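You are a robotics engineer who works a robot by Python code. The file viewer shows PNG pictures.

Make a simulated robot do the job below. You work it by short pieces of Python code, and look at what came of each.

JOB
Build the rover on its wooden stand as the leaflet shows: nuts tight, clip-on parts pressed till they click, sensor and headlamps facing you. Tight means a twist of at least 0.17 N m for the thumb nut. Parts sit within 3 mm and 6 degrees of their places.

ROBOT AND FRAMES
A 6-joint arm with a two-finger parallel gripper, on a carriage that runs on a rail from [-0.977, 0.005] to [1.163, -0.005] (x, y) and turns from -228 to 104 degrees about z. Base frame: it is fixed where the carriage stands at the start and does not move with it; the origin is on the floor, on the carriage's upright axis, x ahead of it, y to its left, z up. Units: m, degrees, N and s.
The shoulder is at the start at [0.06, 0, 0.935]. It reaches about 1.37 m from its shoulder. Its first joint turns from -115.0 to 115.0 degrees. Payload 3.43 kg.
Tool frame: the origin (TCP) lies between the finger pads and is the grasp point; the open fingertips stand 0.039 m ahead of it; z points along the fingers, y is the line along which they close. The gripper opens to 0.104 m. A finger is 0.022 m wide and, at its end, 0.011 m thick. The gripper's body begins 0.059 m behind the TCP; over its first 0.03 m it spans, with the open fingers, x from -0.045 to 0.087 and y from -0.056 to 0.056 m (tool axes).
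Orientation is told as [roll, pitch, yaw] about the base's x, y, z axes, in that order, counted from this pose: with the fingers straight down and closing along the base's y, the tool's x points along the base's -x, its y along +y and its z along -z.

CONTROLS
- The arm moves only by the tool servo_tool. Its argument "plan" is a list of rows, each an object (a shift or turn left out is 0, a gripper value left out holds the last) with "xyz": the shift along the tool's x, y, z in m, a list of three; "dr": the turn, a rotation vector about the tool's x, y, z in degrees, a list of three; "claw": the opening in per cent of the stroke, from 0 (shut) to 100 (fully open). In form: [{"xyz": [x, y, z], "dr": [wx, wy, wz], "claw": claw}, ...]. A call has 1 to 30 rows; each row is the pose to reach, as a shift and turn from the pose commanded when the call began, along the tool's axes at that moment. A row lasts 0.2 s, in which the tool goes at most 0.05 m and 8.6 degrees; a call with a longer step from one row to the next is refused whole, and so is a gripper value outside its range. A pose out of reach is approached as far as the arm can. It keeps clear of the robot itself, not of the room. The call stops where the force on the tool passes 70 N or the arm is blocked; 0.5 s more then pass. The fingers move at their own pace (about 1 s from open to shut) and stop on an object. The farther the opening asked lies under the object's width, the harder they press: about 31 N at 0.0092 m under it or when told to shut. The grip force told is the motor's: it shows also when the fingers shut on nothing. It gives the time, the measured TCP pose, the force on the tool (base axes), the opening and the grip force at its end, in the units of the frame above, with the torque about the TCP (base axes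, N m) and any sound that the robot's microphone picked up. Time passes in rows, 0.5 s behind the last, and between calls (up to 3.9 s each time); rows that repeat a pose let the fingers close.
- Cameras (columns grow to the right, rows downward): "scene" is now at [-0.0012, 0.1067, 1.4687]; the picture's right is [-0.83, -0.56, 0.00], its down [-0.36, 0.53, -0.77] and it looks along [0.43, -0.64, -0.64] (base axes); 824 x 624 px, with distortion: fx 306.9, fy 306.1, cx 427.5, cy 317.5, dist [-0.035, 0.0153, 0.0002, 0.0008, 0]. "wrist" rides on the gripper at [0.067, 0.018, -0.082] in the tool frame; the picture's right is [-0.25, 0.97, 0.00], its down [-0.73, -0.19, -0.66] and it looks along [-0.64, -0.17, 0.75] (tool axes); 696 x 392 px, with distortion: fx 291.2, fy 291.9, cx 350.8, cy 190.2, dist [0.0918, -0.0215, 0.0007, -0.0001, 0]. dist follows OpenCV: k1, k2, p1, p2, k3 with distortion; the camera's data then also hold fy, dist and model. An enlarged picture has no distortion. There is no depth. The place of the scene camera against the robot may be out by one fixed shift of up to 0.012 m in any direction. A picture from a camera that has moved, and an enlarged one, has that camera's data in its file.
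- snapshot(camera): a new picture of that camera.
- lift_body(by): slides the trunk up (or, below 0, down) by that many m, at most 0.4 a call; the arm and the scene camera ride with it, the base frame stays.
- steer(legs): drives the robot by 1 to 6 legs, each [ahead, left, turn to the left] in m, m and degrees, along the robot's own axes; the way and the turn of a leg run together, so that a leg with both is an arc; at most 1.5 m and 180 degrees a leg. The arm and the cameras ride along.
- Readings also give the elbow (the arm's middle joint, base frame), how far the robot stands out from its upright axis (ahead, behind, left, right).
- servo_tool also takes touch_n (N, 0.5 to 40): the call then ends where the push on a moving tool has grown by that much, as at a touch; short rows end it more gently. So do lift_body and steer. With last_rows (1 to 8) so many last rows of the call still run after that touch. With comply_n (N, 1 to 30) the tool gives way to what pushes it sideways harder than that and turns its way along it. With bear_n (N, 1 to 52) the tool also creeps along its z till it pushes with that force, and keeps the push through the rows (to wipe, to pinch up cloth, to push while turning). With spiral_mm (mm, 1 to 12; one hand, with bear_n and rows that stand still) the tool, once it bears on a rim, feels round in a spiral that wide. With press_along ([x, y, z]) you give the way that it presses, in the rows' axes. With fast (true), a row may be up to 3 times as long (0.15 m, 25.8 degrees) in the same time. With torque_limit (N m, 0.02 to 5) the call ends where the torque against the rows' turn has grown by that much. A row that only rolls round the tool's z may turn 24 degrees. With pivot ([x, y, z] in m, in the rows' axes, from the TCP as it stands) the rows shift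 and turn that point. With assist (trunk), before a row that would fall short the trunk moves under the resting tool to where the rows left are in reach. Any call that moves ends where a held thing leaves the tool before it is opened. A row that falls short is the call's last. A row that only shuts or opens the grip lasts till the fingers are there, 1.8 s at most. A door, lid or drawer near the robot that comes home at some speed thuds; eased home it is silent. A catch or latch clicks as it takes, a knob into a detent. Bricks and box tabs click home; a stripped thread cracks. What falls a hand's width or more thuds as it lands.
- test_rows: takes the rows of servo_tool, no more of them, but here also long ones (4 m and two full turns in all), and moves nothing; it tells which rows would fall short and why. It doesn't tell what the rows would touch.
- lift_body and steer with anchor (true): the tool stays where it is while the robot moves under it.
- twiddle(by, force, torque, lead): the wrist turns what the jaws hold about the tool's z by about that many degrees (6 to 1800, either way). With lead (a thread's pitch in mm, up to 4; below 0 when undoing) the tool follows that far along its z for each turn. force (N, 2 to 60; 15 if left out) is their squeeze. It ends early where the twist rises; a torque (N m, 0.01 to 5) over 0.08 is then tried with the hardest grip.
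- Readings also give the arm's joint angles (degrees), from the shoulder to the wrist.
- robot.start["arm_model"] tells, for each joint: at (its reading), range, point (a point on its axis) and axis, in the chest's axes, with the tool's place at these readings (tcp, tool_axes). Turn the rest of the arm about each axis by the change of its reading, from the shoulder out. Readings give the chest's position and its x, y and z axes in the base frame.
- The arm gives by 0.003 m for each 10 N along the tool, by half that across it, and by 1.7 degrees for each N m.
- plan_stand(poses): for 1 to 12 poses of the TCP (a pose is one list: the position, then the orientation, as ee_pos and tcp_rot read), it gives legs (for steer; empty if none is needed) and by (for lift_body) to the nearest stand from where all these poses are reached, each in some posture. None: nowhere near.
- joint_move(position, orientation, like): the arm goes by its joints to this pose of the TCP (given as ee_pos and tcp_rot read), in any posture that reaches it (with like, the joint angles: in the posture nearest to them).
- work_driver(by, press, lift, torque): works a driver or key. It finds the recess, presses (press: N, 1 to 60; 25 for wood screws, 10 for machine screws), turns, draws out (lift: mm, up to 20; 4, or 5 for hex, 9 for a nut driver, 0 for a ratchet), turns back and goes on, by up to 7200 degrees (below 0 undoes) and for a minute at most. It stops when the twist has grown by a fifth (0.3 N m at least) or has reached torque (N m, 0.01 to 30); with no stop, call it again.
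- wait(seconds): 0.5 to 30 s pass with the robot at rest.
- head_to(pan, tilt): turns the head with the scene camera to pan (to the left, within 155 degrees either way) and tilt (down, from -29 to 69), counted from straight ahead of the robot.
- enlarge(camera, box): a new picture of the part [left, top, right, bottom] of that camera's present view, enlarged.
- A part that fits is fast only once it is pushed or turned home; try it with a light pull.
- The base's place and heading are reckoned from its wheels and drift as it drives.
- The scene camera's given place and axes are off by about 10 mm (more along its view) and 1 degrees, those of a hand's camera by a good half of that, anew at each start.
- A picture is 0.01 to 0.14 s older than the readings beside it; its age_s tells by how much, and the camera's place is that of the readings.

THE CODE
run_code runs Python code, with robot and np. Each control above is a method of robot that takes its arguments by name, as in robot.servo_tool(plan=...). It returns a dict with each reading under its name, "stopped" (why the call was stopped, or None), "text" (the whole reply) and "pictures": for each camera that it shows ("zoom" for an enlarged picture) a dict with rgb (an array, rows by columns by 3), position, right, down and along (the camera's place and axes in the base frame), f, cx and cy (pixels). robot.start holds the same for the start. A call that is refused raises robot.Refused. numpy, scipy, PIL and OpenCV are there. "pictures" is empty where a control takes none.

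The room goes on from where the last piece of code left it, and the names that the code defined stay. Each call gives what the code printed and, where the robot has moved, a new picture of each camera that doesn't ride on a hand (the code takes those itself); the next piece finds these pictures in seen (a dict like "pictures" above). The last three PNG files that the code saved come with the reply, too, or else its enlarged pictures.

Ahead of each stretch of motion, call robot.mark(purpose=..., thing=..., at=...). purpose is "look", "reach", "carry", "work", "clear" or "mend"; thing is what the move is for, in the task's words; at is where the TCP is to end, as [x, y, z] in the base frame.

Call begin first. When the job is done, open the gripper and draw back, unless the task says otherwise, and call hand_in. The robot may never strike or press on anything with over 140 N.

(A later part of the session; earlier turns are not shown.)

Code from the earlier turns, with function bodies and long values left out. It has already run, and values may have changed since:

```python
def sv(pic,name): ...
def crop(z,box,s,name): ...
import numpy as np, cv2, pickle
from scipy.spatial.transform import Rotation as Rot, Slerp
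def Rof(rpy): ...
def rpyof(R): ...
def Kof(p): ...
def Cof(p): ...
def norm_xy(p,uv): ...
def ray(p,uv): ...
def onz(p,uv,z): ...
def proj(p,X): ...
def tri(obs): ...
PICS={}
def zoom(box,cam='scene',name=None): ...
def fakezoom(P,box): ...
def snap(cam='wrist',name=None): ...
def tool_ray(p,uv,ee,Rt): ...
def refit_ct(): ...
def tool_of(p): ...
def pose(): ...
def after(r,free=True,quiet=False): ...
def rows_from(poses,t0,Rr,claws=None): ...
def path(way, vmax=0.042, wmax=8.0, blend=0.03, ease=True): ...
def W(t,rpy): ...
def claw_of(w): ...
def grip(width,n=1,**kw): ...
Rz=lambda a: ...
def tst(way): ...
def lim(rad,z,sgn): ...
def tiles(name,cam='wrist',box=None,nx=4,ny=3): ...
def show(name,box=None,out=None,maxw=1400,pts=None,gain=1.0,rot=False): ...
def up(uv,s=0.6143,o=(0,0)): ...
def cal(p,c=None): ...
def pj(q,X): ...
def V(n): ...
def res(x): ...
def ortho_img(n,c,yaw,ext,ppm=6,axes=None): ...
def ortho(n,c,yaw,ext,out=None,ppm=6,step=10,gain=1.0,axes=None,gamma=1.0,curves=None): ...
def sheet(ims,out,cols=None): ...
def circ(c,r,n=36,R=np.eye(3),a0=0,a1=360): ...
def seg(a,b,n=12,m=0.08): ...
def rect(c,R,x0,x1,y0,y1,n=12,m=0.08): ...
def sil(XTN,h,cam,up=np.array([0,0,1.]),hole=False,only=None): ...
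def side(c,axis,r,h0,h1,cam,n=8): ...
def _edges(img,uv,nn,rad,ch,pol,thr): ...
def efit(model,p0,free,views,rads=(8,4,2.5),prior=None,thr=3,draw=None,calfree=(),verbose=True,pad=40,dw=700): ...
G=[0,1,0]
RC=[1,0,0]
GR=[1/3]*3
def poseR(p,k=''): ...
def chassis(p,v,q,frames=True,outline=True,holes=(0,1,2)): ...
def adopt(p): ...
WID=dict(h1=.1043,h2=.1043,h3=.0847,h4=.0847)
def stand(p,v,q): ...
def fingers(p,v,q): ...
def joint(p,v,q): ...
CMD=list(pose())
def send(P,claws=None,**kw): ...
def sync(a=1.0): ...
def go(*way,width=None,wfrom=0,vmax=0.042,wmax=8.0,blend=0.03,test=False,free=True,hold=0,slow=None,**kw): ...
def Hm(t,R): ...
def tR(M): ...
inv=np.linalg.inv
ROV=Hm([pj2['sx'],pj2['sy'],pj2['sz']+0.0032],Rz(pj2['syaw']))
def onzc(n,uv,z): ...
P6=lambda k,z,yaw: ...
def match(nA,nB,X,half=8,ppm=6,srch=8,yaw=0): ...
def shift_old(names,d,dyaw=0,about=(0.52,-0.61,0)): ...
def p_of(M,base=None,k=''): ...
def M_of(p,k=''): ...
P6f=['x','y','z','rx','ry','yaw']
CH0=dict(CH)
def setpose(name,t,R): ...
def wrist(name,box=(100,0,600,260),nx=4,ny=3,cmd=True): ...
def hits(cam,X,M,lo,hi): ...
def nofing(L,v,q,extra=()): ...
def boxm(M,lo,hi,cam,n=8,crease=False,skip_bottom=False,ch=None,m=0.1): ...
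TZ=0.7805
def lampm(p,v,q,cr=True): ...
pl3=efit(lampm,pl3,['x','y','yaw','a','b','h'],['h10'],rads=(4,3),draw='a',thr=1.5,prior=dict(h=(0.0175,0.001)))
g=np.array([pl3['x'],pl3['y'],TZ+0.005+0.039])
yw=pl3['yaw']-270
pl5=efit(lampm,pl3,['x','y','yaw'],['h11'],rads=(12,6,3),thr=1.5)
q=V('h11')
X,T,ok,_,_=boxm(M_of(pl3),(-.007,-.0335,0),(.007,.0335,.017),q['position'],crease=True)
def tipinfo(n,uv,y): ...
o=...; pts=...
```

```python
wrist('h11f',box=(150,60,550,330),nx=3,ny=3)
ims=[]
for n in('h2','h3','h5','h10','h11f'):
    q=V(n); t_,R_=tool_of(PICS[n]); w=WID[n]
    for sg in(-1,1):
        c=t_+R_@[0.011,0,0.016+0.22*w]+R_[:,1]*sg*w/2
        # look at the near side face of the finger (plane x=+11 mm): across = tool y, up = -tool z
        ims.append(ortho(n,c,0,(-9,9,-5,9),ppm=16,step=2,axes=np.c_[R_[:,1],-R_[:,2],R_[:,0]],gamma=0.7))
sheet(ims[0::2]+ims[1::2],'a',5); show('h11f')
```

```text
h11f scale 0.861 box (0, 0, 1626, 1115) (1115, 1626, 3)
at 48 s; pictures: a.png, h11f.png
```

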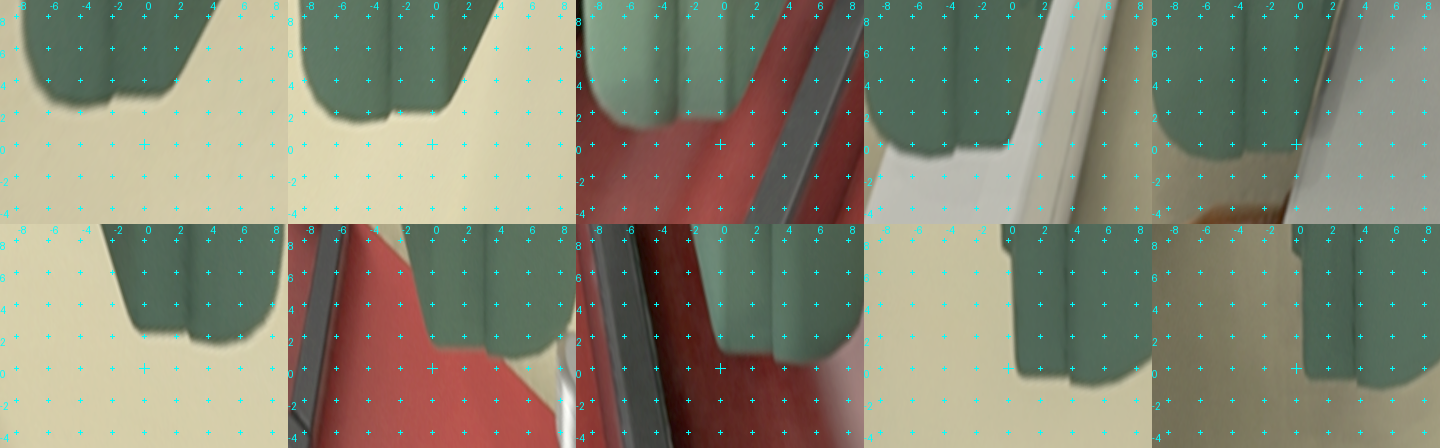

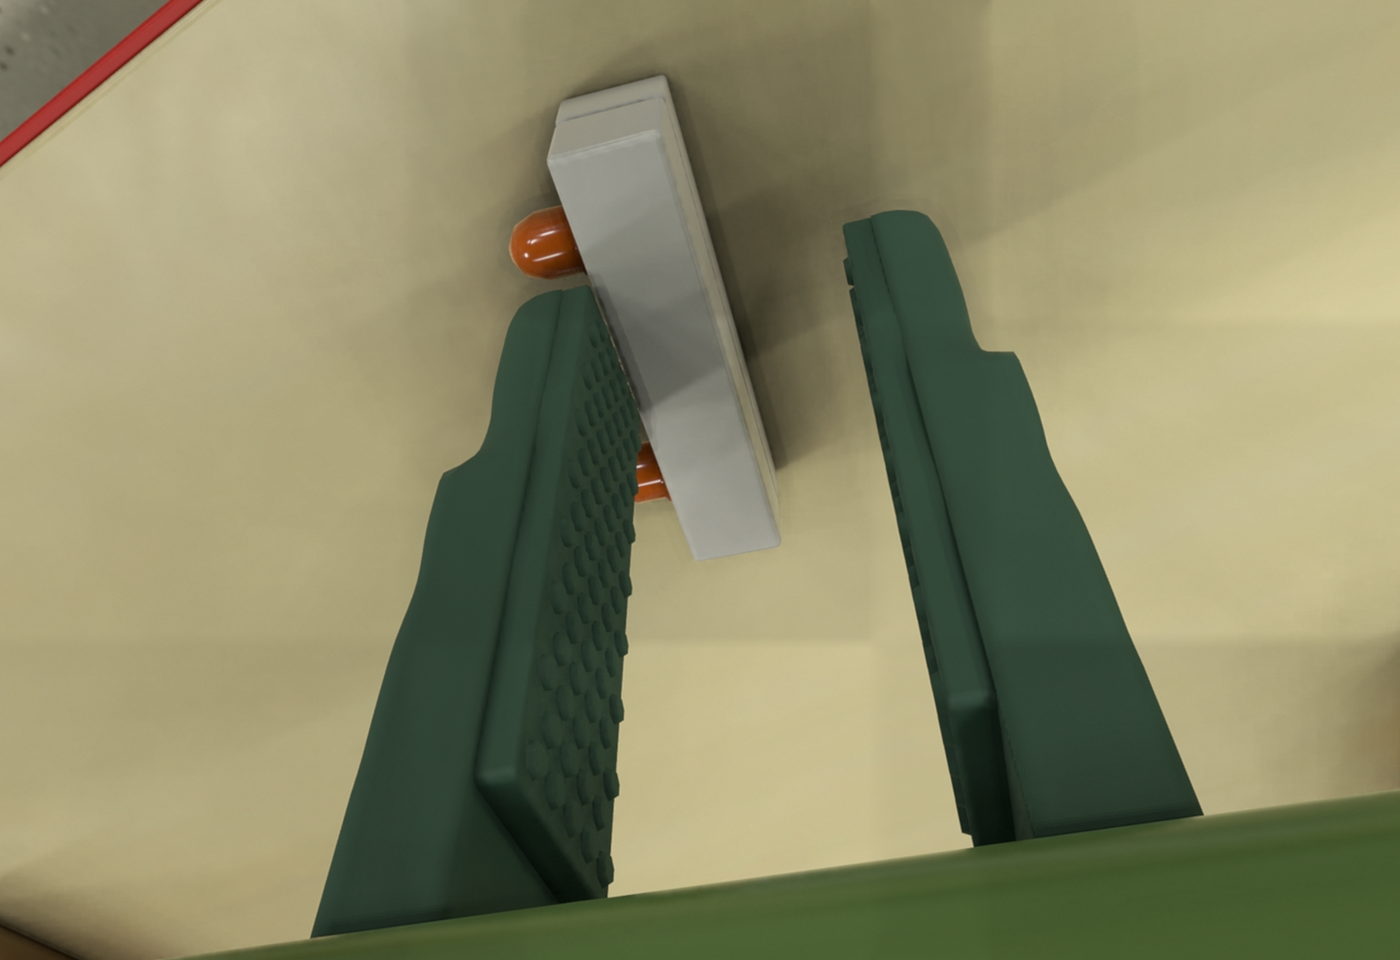

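```python
def tip(w): return 0.020+0.182*w
s_=open('lib6.py').read().replace("M=Hm(*tool_of(PICS[v])); w=WID[v]/2","M=Hm(*tool_of(PICS[v]))@Hm([0,0,tip(WID[v])-0.039],np.eye(3)); w=WID[v]/2").replace("B.append((M,(-.03,-.09,-.12),(.031,.09,-.057)))","B.append((Hm(*tool_of(PICS[v])),(-.03,-.09,-.12),(.028,.09,-.059)))")
open('lib6.py','w').write(s_); exec(s_)
pl=dict(pl3); pl.update(x=0.8198,y=-0.481,yaw=161.7)
pl5=efit(lampm,pl,['x','y','yaw'],['h11f'],rads=(12,6,3),thr=1.5)
pl5=efit(lampm,pl5,['x','y','yaw','a','b','h'],['h11f'],rads=(3,),thr=1.5)
g=np.array([pl5['x'],pl5['y'],TZ+0.0065+tip(0.014)]); yw=pl5['yaw']-270
robot.mark(purpose="reach",thing="headlamp bar",at=list(g))
go(W([g[0],g[1],CMD[0][2]],yw),W(g,yw),vmax=0.012,blend=0.004)
wrist('h12',box=(200,20,500,260),nx=2,ny=2)
pl6=efit(lampm,pl5,['x','y','yaw','z'],['h12'],rads=(12,6,3),thr=1.5)
print(inv(Hm(*CMD))@M_of(pl6)[:,3]); show('h12',maxw=1000)
```

```text
x=0.81967(0.00003)  y=-0.48113(0.00003)  yaw=161.54825(0.07140)
{'h11f': (64, 0.59)}
x=0.81961(0.00005)  y=-0.48117(0.00006)  yaw=161.56482(0.06932)  a=0.00682(0.00003)  b=0.03364(0.00006)  h=0.01655(0.00012)
{'h11f': (64, 0.31)}
t 49.3 pos [ 0.8191 -0.4814  0.8101] rpy [  -0.11    0.19 -108.24] F [0.5, -0.3, 0.5] T [-0.02, 0.01, -0.03] w 0.0301 gf 0.0 J [-3.4, 34.4, 0.0, 140.5, -1.2, 5.3, -14.2] stop None ["joints allow a turn about the tool's z of: [190.0, -160.0]"]
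   meas-cmd mm [-0.48 -0.27  0.55] deg [0.21 0.05 0.2 ]
x=0.81880(0.00004)  y=-0.48129(0.00005)  yaw=161.60997(0.08033)  z=0.78002(0.00012)
{'h12': (68, 0.47)}
[-0.0004 -0.0007  0.0295  1.    ]
h12 scale 1.0661 box (0, 0, 938, 752) (752, 938, 3)
at 49 s; pictures: scene, h12.png
```

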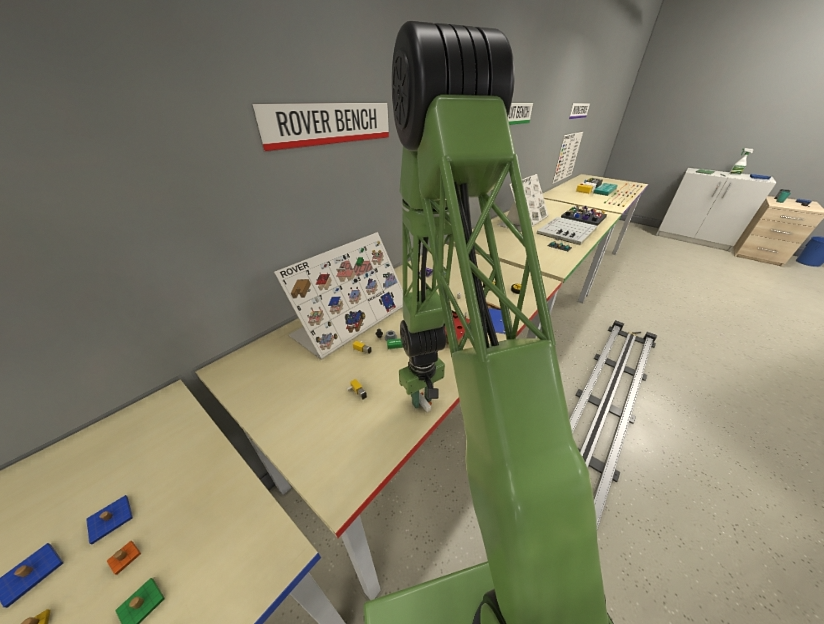

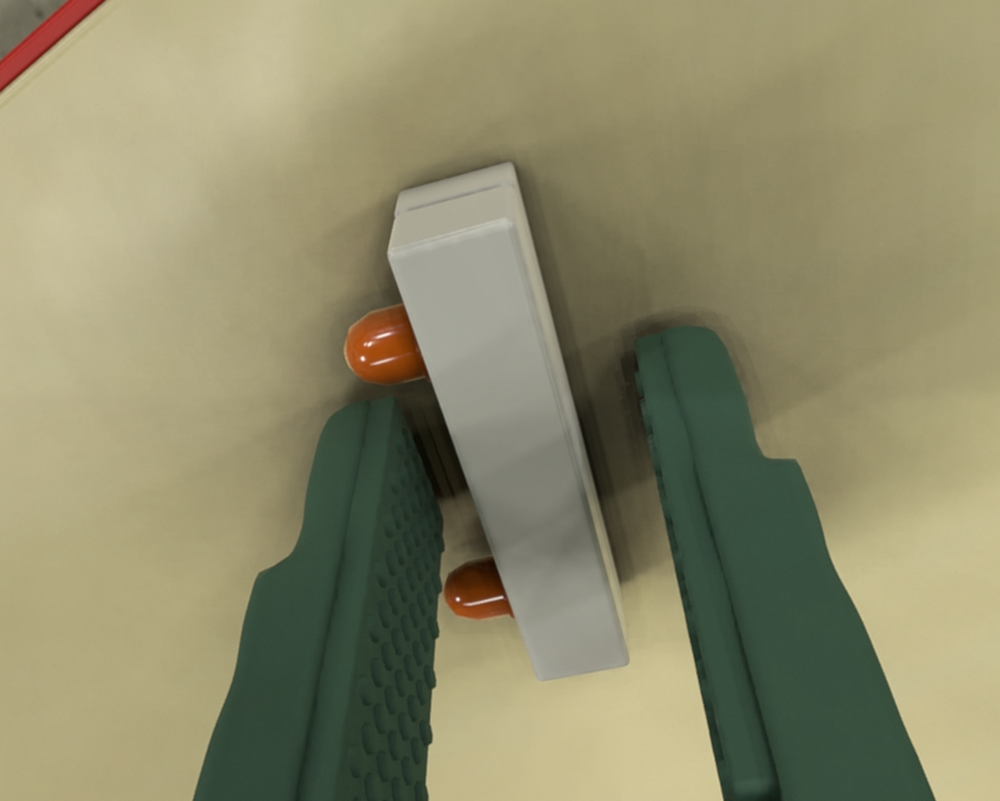

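```python
def studs(p,v,q):
    R=poseR(p); c=np.array([p['x'],p['y'],p['z']]); cam=q['position']; L=[]; u=R[:,2]
    for sg in(1,-1):
        for sx in(p['stf'],p['str']):
            b=c+R@[sx,sg*p['sty'],0]
            L.append((*side(b,u,p['sr'],p['sth']-0.0095,p['sth']-0.003,cam,4),None,0))
            X,T,N=circ(b+u*p['sth'],p['srt'],10,R); L.append((X,T,np.ones(10,bool),GR,0))
        b=c+R@[p['lpx'],sg*p['lpy'],0]
        X,T,N=circ(b+u*p['lph'],p['lpt'],10,R); L.append((X,T,np.ones(10,bool),G,0))
    return L
ST_={}
for nm,obs in dict(RLs=[('h2',.6143,(566,177)),('h3',.4685,(586,249)),('h4',.4685,(595,350)),('h5',.6734,None),('s4',.6958,(728,457))],
   RRs=[('h2',.6143,(577,350)),('h3',.4685,(753,369)),('h4',.4685,(841,302)),('h5',.6734,(1069,716)),('s4',.6958,(719,326))],
   FLs=[('h2',.6143,(831,198)),('h5',.6734,(205,212)),('s4',.6958,(460,440)),('h4',.4685,(441,8))],
   FRs=[('h2',.6143,(795,364)),('h3',.4685,(965,184)),('s4',.6958,(478,312))],
   pL=[('h2',.6143,(875,226)),('s4',.6958,(398,445))],pR=[('h2',.6143,(853,307)),('h3',.4685,(980,58)),('s4',.6958,(410,379))]).items():
    X,e=tri([(V(n),up(uv,s)) for n,s,uv in obs if uv]); print(nm,np.round((inv(M_of(CH0))@np.r_[X,1])[:3]*1e3,1),np.round(np.array(e)*1e3,1))
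robot.mark(purpose="reach",thing="headlamp bar",at=list(CMD[0]))
def close(w=0.0,n=1):
    r=send([tuple(CMD)]*n,[claw_of(w)]*n); return after(r,False)
close(0.002)
wrist('h13',box=(200,20,500,260),nx=2,ny=2)
pl7=efit(lampm,pl6,P6f,['h13'],rads=(12,6,3),thr=1.5)
inl=inv(Hm(*CMD))@M_of(pl7); print(inl); show('h13',maxw=900)
```

```text
RLs [-71.7  46.5  30.6] [0.3 0.3 0.3 0.4]
RRs [-71.4 -46.3  31.8] [1.1 0.6 0.2 0.5 0.4]
FLs [44.5 47.2 32.1] [0.5 0.2 0.4 0.7]
FRs [ 45.1 -46.1  31.9] [0.7 0.6 0.4]
pL [75.8 24.6  6.6] [0.4 0.4]
pR [ 76.2 -24.4   5.5] [0.9 0.7 0.5]
t 50.0 pos [ 0.8191 -0.4815  0.8101] rpy [  -0.11    0.19 -108.24] F [-0.8, -0.9, 0.3] T [-0.02, 0.0, -0.01] w 0.0141 gf 30.5 J [-3.4, 34.4, 0.0, 140.5, -1.2, 5.3, -14.2] stop None ['mean force: [-0.08, -0.42, 0.01]', "joints allow a turn about the tool's z of: [190.0, -160.0]"]
Traceback (most recent call last):
  File "code47", line 24, in <module>
    pl7=efit(lampm,pl6,P6f,['h13'],rads=(12,6,3),thr=1.5)
KeyError: 'rx'
at 50 s; pictures: scene, 525_zoom.png, 526_zoom.png, 527_zoom.png
```

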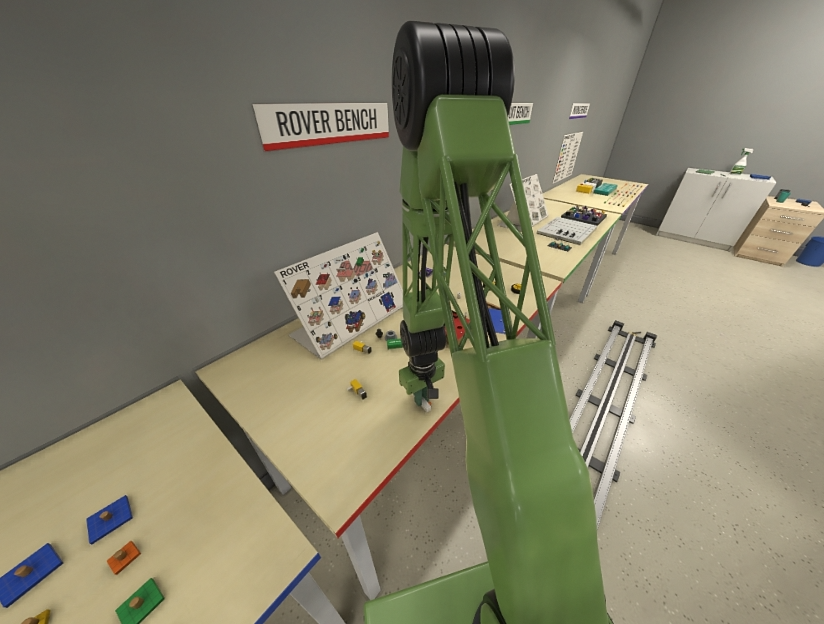

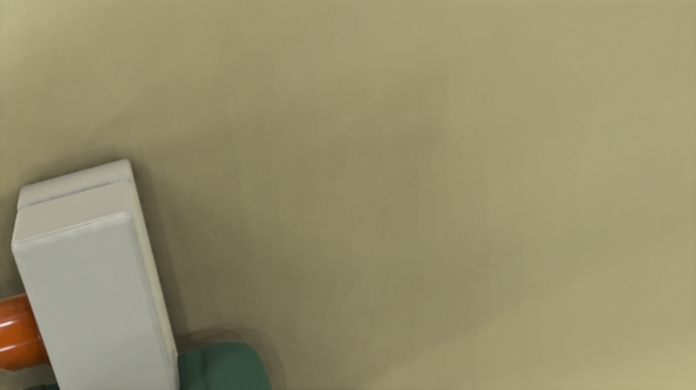

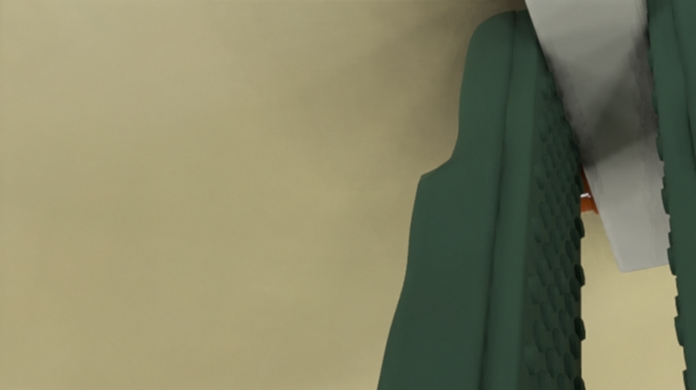

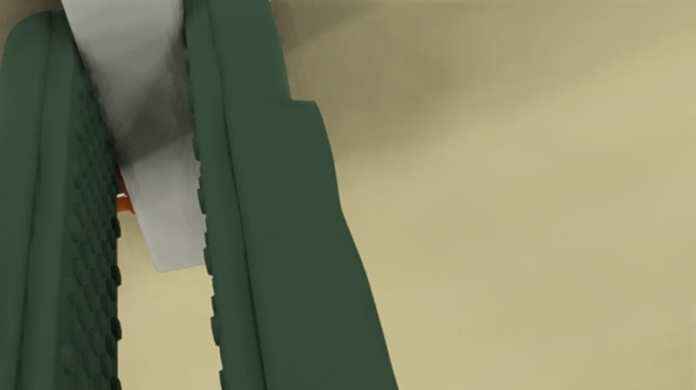

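```python
pl6.update(rx=0,ry=0)
pl7=efit(lampm,pl6,['x','y','z','yaw'],['h13'],rads=(12,6,3),thr=1.5)
inl=inv(Hm(*CMD))@M_of(pl7); print(inl)
SEAT=ROV@Hm([0.076,0,0],np.eye(3))
tp,Rp=tR(SEAT@inv(inl)); print(tp,rpyof(Rp))
robot.mark(purpose="carry",thing="headlamp bar",at=list(tp))
t,R=CMD
go(W(t+[0,0,0.05],R),W(tp+[0.09,0.015,0.045],-160),W(tp+[0,0,0.035],Rp),W(tp+[0,0,0.010],Rp),vmax=0.04)
wrist('h14',box=(100,0,650,300),nx=4,ny=3); show('h14')
tiles('s14','scene',box=(400,290,500,365),nx=1,ny=1); show('s14',maxw=900)
```

```text
x=0.81942(0.00006)  y=-0.48157(0.00005)  z=0.78004(0.00012)  yaw=161.52349(0.13537)
{'h13': (43, 0.36)}
[[ 0.0007 -1.      0.     -0.0004]
 [-1.     -0.0007  0.     -0.0001]
 [ 0.      0.     -1.      0.0295]
 [ 0.      0.      0.      1.    ]]
[ 0.521  -0.5347  0.8571] [   0.        0.     -179.9841]
t 52.9 pos [ 0.5208 -0.5366  0.8662] rpy [   0.1     0.28 -179.63] F [-0.1, -0.2, -0.3] T [-0.02, 0.01, 0.01] w 0.0141 gf 30.5 J [13.5, 38.9, 0.0, 108.3, 0.4, 32.9, 38.8] stop None ["joints allow a turn about the tool's z of: [130.0, -210.0]"]
   meas-cmd mm [-0.21 -1.91 -0.93] deg [-0.1  -0.29  0.36]
h14 scale 0.7007 box (0, 0, 1998, 1125) (1125, 1998, 3)
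s14 scale 1.1392 box (0, 0, 790, 594) (594, 790, 3)
at 53 s; pictures: scene, h14.png, s14.png
```

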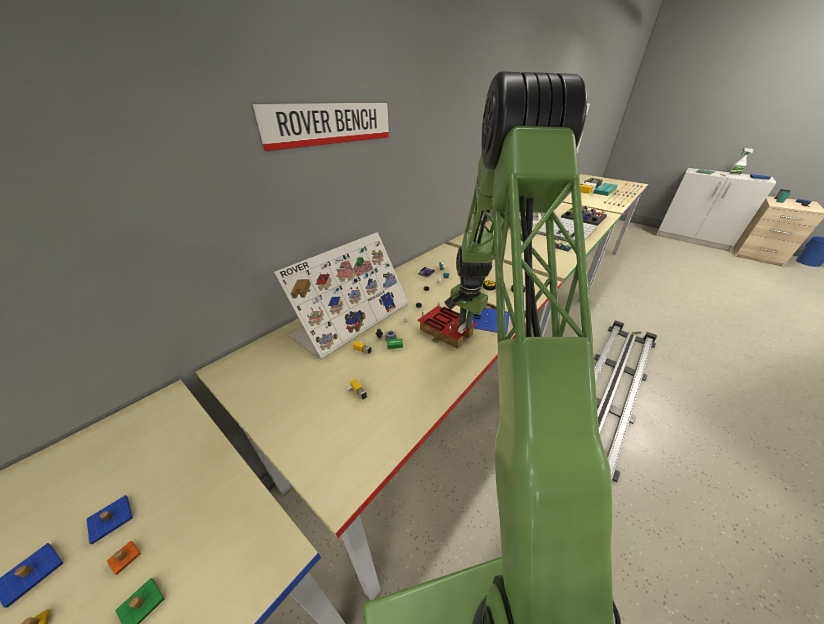

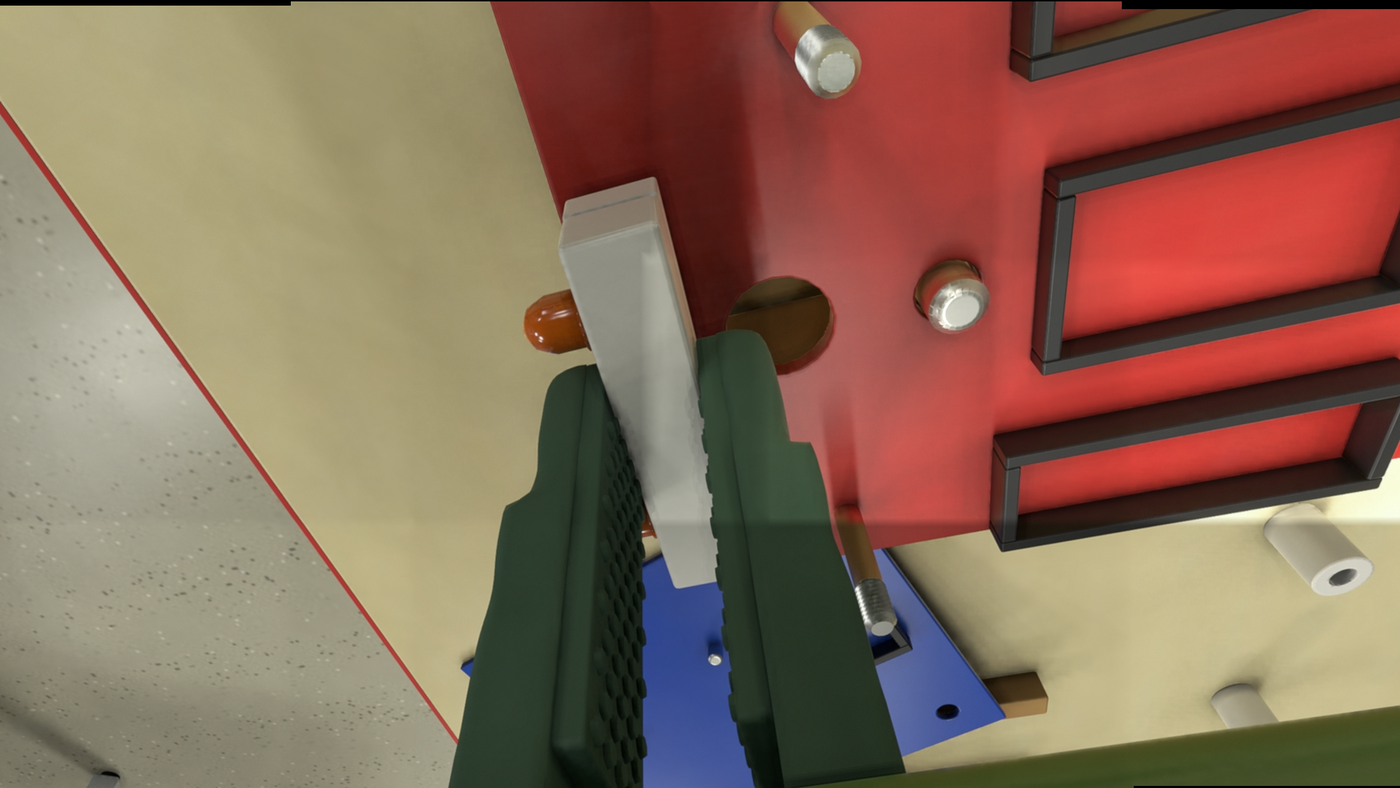

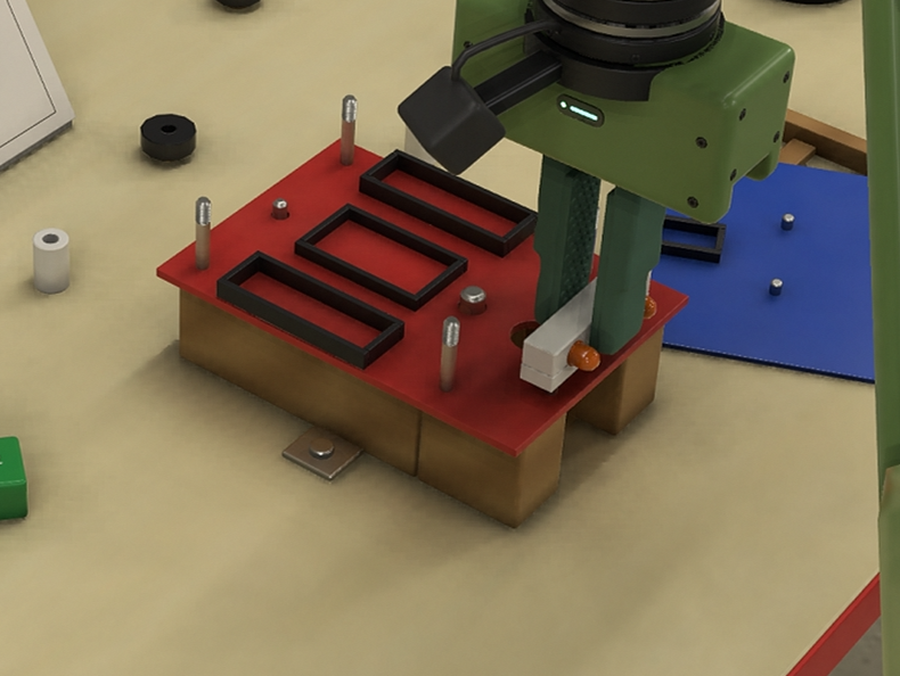

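```python
def chassis2(p,v,q,frames=(0,1,2),outline=True,holes=(2,),tops=(0,1,2,3),extra=()):
    M=M_of(p,v+'.') if v+'.x' in p else M_of(p); R=M[:3,:3]; c=M[:3,3]; cam=q['position']; u=R[:,2]; L=[]
    if outline: L.append((*sil(rect(c,R,-p['L'],p['L'],-p['Wd'],p['Wd'],30,0.03),p['th'],cam,u,only='top'),G,1))
    for i,(hx,hr) in enumerate(((p['h1'],p['r1']),(p['h2'],p['r2']),(p['h3'],p['r3']))):
        if i in holes: L.append((*sil(circ(c+R@[hx,0,0],hr,30,R),p['th'],cam,u,hole=True,only='top'),None,0))
    for i,(fy,a,b,h) in enumerate(((0,p['ba'],p['bb'],p['bh']),(p['my'],p['ma'],p['mb'],p['mh']),(-p['my'],p['ma'],p['mb'],p['mh']))):
        if i not in frames: continue
        c2=c+R@[p['fx'],fy,h]; w=p['wall']
        L.append((*sil(rect(c2,R,-a,a,-b,b,10),h,cam,u,only='top'),RC,1))
        L.append((*sil(rect(c2,R,-a+w,a-w,-b+w,b-w,10,0.15),h,cam,u,hole=True,only='top'),RC,-1))
    for i,(sx,sg) in enumerate(((p['stf'],1),(p['stf'],-1),(p['str'],1),(p['str'],-1))):
        if i in tops:
            b=c+R@[sx,sg*p['sty'],0]; L.append((*side(b,u,p['sr'],p['sth']-0.009,p['sth']-0.002,cam,5),None,0))
            X,T,N=circ(b+u*p['sth'],p['srt'],12,R); L.append((X,T,np.ones(12,bool),GR,0))
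    return nofing(L,v,q,[(M@e[0],e[1],e[2]) for e in extra])
CH2=dict(CH0); CH2.update(stf=.045,str=-.0715,sty=.0465,sth=.032,sr=.003,srt=.002,wall=0.003)
CH2.update(p_of(ROV))
pr_=lambda p0,s=0.4:{'rx':(0,s),'ry':(0,s)}
pa=efit(chassis2,CH2,P6f,['h14'],rads=(20,10,5,3),prior=pr_(0),draw='a',dw=1300)
```

```text
x=0.51991(0.00004)  y=-0.60846(0.00002)  z=0.82812(0.00007)  rx=0.26331(0.05163)  ry=-0.36396(0.04852)  yaw=89.32194(0.02363)
{'h14': (106, 0.42)}
at 53 s; pictures: a.png
```

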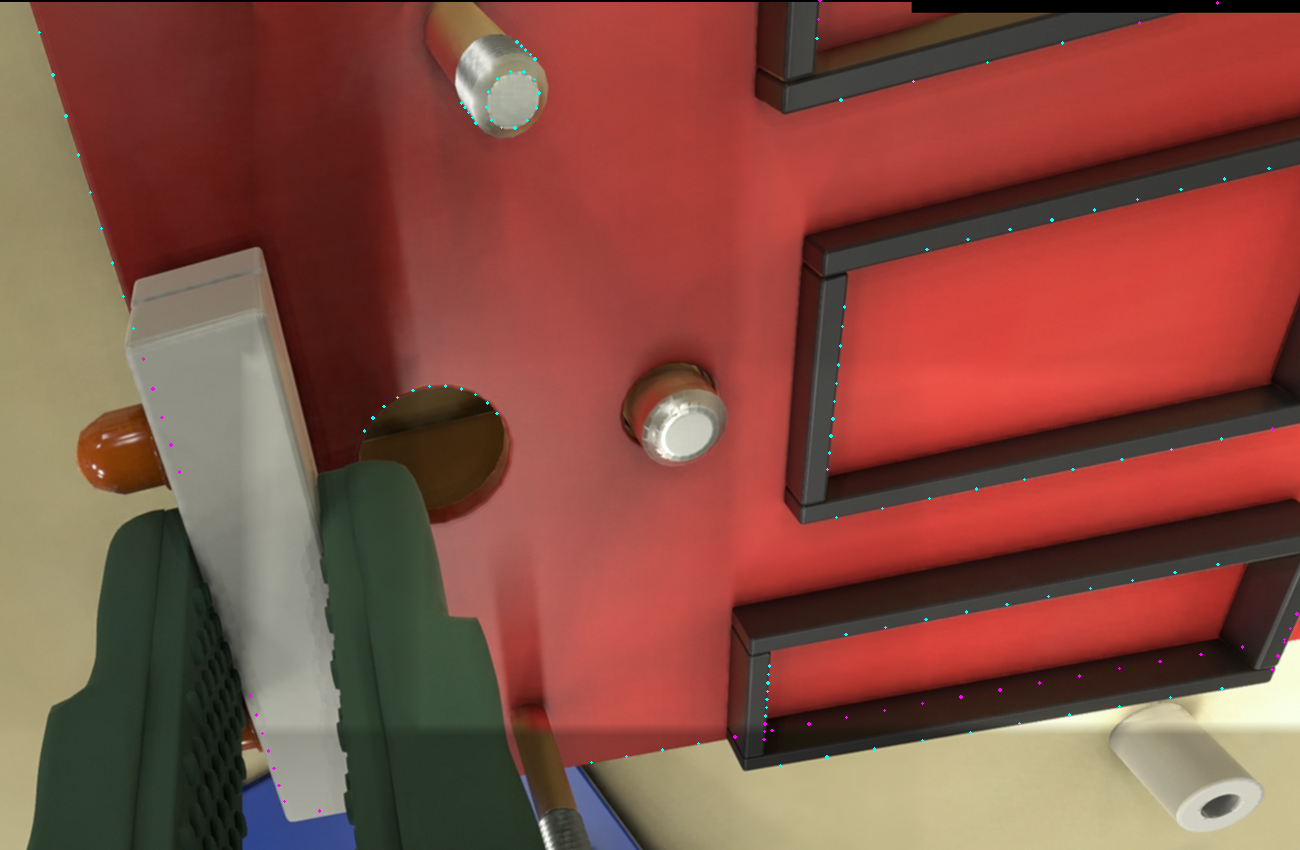

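```python
def rel(Ma,Mb,label=''):
    D=inv(Ma)@Mb; print(label,'mm',np.round(D[:3,3]*1e3,2),'deg',np.round(Rot.from_matrix(D[:3,:3]).as_rotvec(degrees=True),2)); return D
def locate(n,M0=None,rads=(16,8,4,3),draw=None,**kw):
    p=p_of(ROV if M0 is None else M0,CH2)
    p=efit(lambda p,v,q:chassis2(p,v,q,**kw),p,P6f,[n],rads=rads,prior={'rx':(0,.15),'ry':(0,.15)},draw=draw,dw=1200)
    return M_of(p)
Rv=locate('h14',M_of(pa),rads=(4,3))
pl8=efit(lampm,p_of(Hm(*CMD)@inl,pl7),['x','y','z','yaw'],['h14'],rads=(6,3),thr=1.5)
inl2=inv(Hm(*CMD))@M_of(pl8); rel(inl,inl2,'slip')
S_=Rv@Hm([0.076,0,0],np.eye(3)); D=rel(S_,M_of(pl8),'bar in seat')
def flat(M):
    e=Rot.from_matrix(M[:3,:3]).as_euler('xyz',degrees=True); return Hm(M[:3,3],Rz(e[2]))
tp,Rp=tR(flat(S_)@inv(inl2)); print(tp,rpyof(Rp))
go(W(tp+[0,0,0.008],Rp),vmax=0.01)
wrist('h15',box=(100,0,650,300),nx=4,ny=3)
Rv=locate('h15',Rv); S_=Rv@Hm([0.076,0,0],np.eye(3)); D=rel(S_,Hm(*CMD)@inl2,'bar in seat')
show('h15',maxw=700)
```

```text
x=0.51991(0.00004)  y=-0.60846(0.00002)  z=0.82812(0.00007)  rx=0.26050(0.05208)  ry=-0.36244(0.04924)  yaw=89.32132(0.02367)
{'h14': (106, 0.42)}
x=0.52078(0.00005)  y=-0.53474(0.00004)  z=0.83816(0.00010)  yaw=90.00799(0.09104)
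{'h14': (40, 0.38)}
slip mm [-0.09 -0.19  0.52] deg [0.   0.   0.03]
bar in seat mm [-2.22  0.05  9.57] deg [-0.26  0.36  0.69]
[ 0.5211 -0.5324  0.8576] [  0.       0.     179.3293]
t 53.5 pos [ 0.5214 -0.5333  0.8657] rpy [  0.02   0.31 179.3 ] F [0.9, -0.3, -0.2] T [0.0, 0.02, -0.01] w 0.0141 gf 31.0 J [13.7, 38.9, 0.0, 108.6, 0.4, 32.6, 39.7] stop None ["joints allow a turn about the tool's z of: [130.0, -210.0]"]
   meas-cmd mm [ 0.34 -0.92  0.11] deg [-0.02 -0.31 -0.03]
x=0.52002(0.00004)  y=-0.60845(0.00002)  z=0.82798(0.00007)  rx=0.20144(0.05306)  ry=-0.36242(0.04979)  yaw=89.64627(0.02320)
{'h15': (102, 0.43)}
bar in seat mm [ 0.04 -0.3   8.14] deg [-0.2   0.36 -0.33]
h15 scale 0.3504 box (0, 0, 1998, 1125) (1125, 1998, 3)
at 53 s; pictures: scene, h15.png
```

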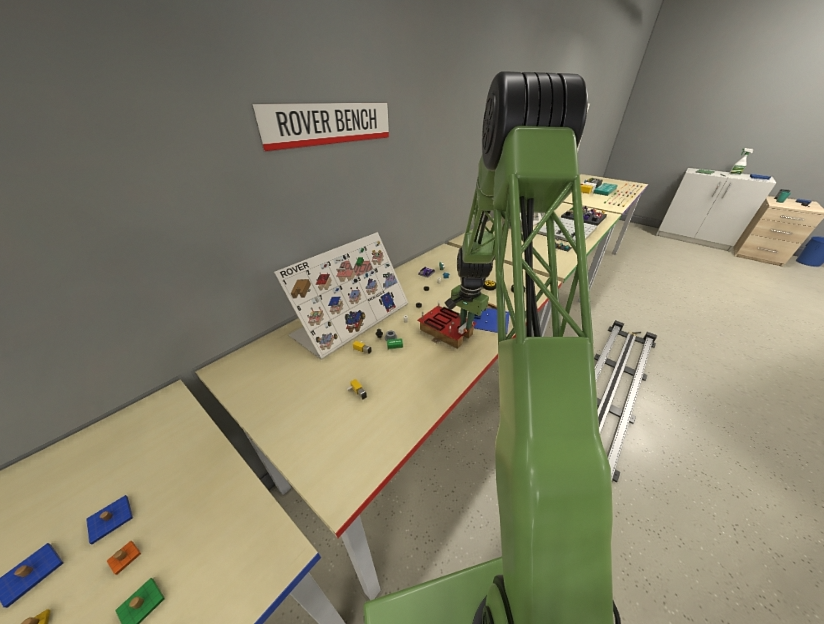

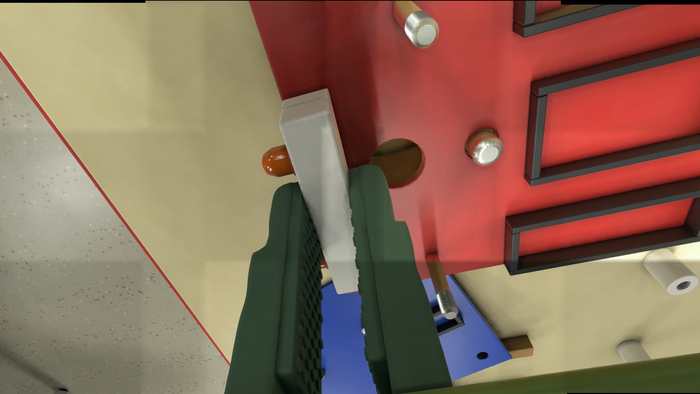

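```python
tp,Rp=tR(flat(S_)@inv(inl2))
robot.mark(purpose="work",thing="headlamp bar",at=list(tp))
r=go(W(tp+[0,0,0.005],Rp),W(tp+[0,0,-0.008],Rp),vmax=0.003,blend=0,touch_n=20,free=False)
wrist('h16',box=(100,0,650,300),nx=4,ny=3)
Rv=locate('h16',Rv); S_=Rv@Hm([0.076,0,0],np.eye(3))
pl8=efit(lampm,p_of(Hm(*CMD)@inl2,pl7),['x','y','z','yaw'],['h16'],rads=(10,6,3),thr=1.5); rel(inl2,inv(Hm(*CMD))@M_of(pl8),'slip'); rel(S_,M_of(pl8),'bar in seat')
zoom([440,310,485,350],'scene','a')
```

```text
t 55.4 pos [ 0.5212 -0.533   0.8588] rpy [  0.08   0.22 179.65] F [-1.9, -0.5, 3.6] T [-0.07, -0.01, -0.04] w 0.0141 gf 30.5 J [13.6, 39.3, 0.0, 108.7, 0.5, 31.9, 39.3] stop stopped in row 7: the force on the tool changed by as much as was asked; the commanded pose now lies on the row's line, as far along as the tool got ["joints allow a turn about the tool's z of: [130.0, -210.0]", 'heard: snap', "stopped in row 7: the force on the tool changed by as much as was asked; the commanded pose now lies on the row's line, as far along as the tool got"]
   meas-cmd mm [ 0.42 -0.62  9.35] deg [-0.08 -0.22 -0.01]
   cmd now [ 0.5207 -0.5324  0.8585]
x=0.52001(0.00004)  y=-0.60789(0.00002)  z=0.82704(0.00006)  rx=0.14320(0.04844)  ry=-0.47576(0.04511)  yaw=89.85432(0.02112)
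{'h16': (96, 0.3)}
x=0.52048(0.00005)  y=-0.53245(0.00005)  z=0.82946(0.00010)  yaw=89.64888(0.11127)
{'h16': (41, 0.48)}
slip mm [ 0.    0.01 -0.  ] deg [0. 0. 0.]
bar in seat mm [-0.54 -0.27  1.79] deg [-0.14  0.48 -0.21]
at 55 s; pictures: scene, a.png
```

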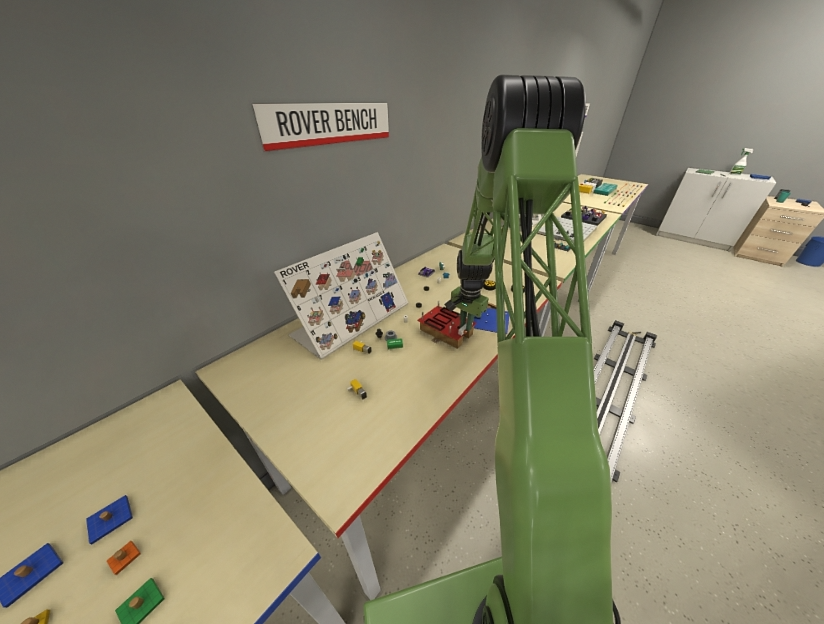

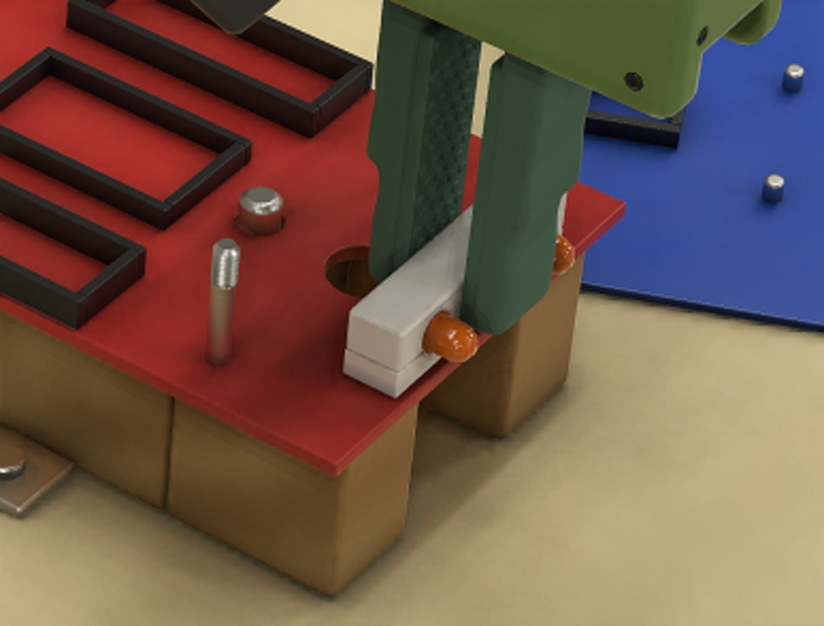

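```python
tiles('s16','scene',box=(405,295,495,360),nx=1,ny=1); print(PICS['s16']['f'])
Rs=locate('s16',ROV,rads=(10,5,3),draw='a')
pb=p_of(Rs@Hm([0.076,0,0],np.eye(3)),pl7)
FB=[(Hm(*CMD),(-.012,s*0.007 if s>0 else -0.02,-.06),(.012,0.02 if s>0 else -.007,0.023)) for s in(1,-1)]
def lamp_s(p,v,q): return nofing([boxm(M_of(p),(-p['a'],-p['b'],0),(p['a'],p['b'],p['h']),q['position'],n=12,crease=True,ch=None,m=0.08)],v,q,FB)
pb1=efit(lamp_s,pb,['x','y'],['s16'],rads=(6,3),draw='b'); rel(Rs@Hm([0.076,0,0],np.eye(3)),M_of(pb1),'scene: bar xy at z=0')
v=Rs[:3,3]-V('s16')['position']; print(inv(Rs)[:3,:3]@v/abs(v[2]))
```

```text
2686.2
x=0.52547(0.00080)  y=-0.60977(0.00055)  z=0.83178(0.00071)  rx=0.03171(0.06081)  ry=-0.11492(0.06798)  yaw=89.87676(0.06101)
{'s16': (218, 0.25)}
x=0.52456(0.00010)  y=-0.53485(0.00010)
{'s16': (61, 0.31)}
scene: bar xy at z=0 mm [-1.08  1.07  0.  ] deg [-0.  0. -0.]
[-0.7255  1.1179 -0.9992]
at 55 s; pictures: a.png, b.png
```

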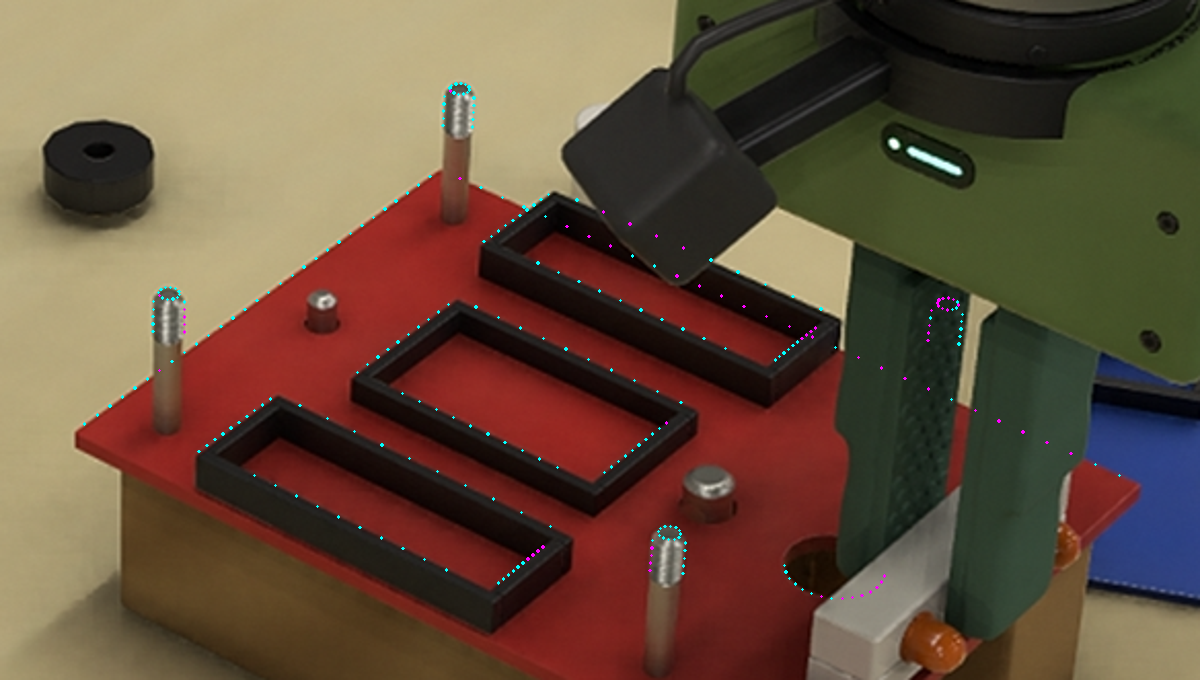

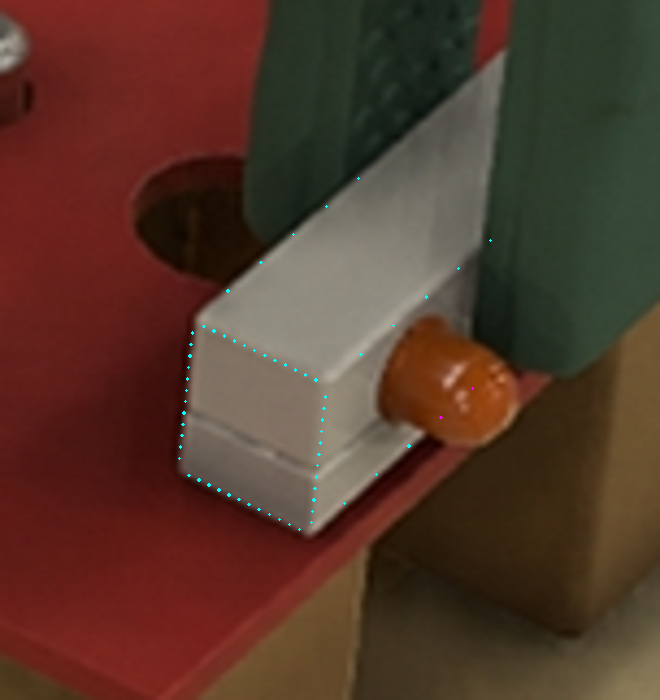

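```python
tiles('s17','scene',box=(340,315,420,405),nx=1,ny=2)
X,e=tri([(V('h3'),up((1281,278),.4685)),(V('s4'),up((386,158),.6958)),(V('h2'),up((851,527),.6143))]); print(X,e)
cas=X.copy()
def sideview(n,c,ext,**kw):
    q=V(n); d=np.array(c)-q['position']; d[2]=0; d/=np.linalg.norm(d); x=np.cross(d,[0,0,1])
    return ortho(n,c,0,ext,axes=np.c_[x,[0,0,1],-d],**kw)
sheet([sideview(n,[cas[0],cas[1],TZ],(-22,22,-8,52),ppm=10,step=5,gamma=0.55) for n in('s4','s17','h3')],'a')
sheet([ortho(n,[0.79,-0.70,0.80],0,(-140,140,-110,90),ppm=2.6,step=20) for n in('s4','s17','h1','h2')],'b',2)
```

```text
[ 0.6972 -0.7655  0.8179] [0.0014874923506687945, 0.0009766829506096429, 0.001736447799813931]
at 55 s; pictures: a.png, b.png
```

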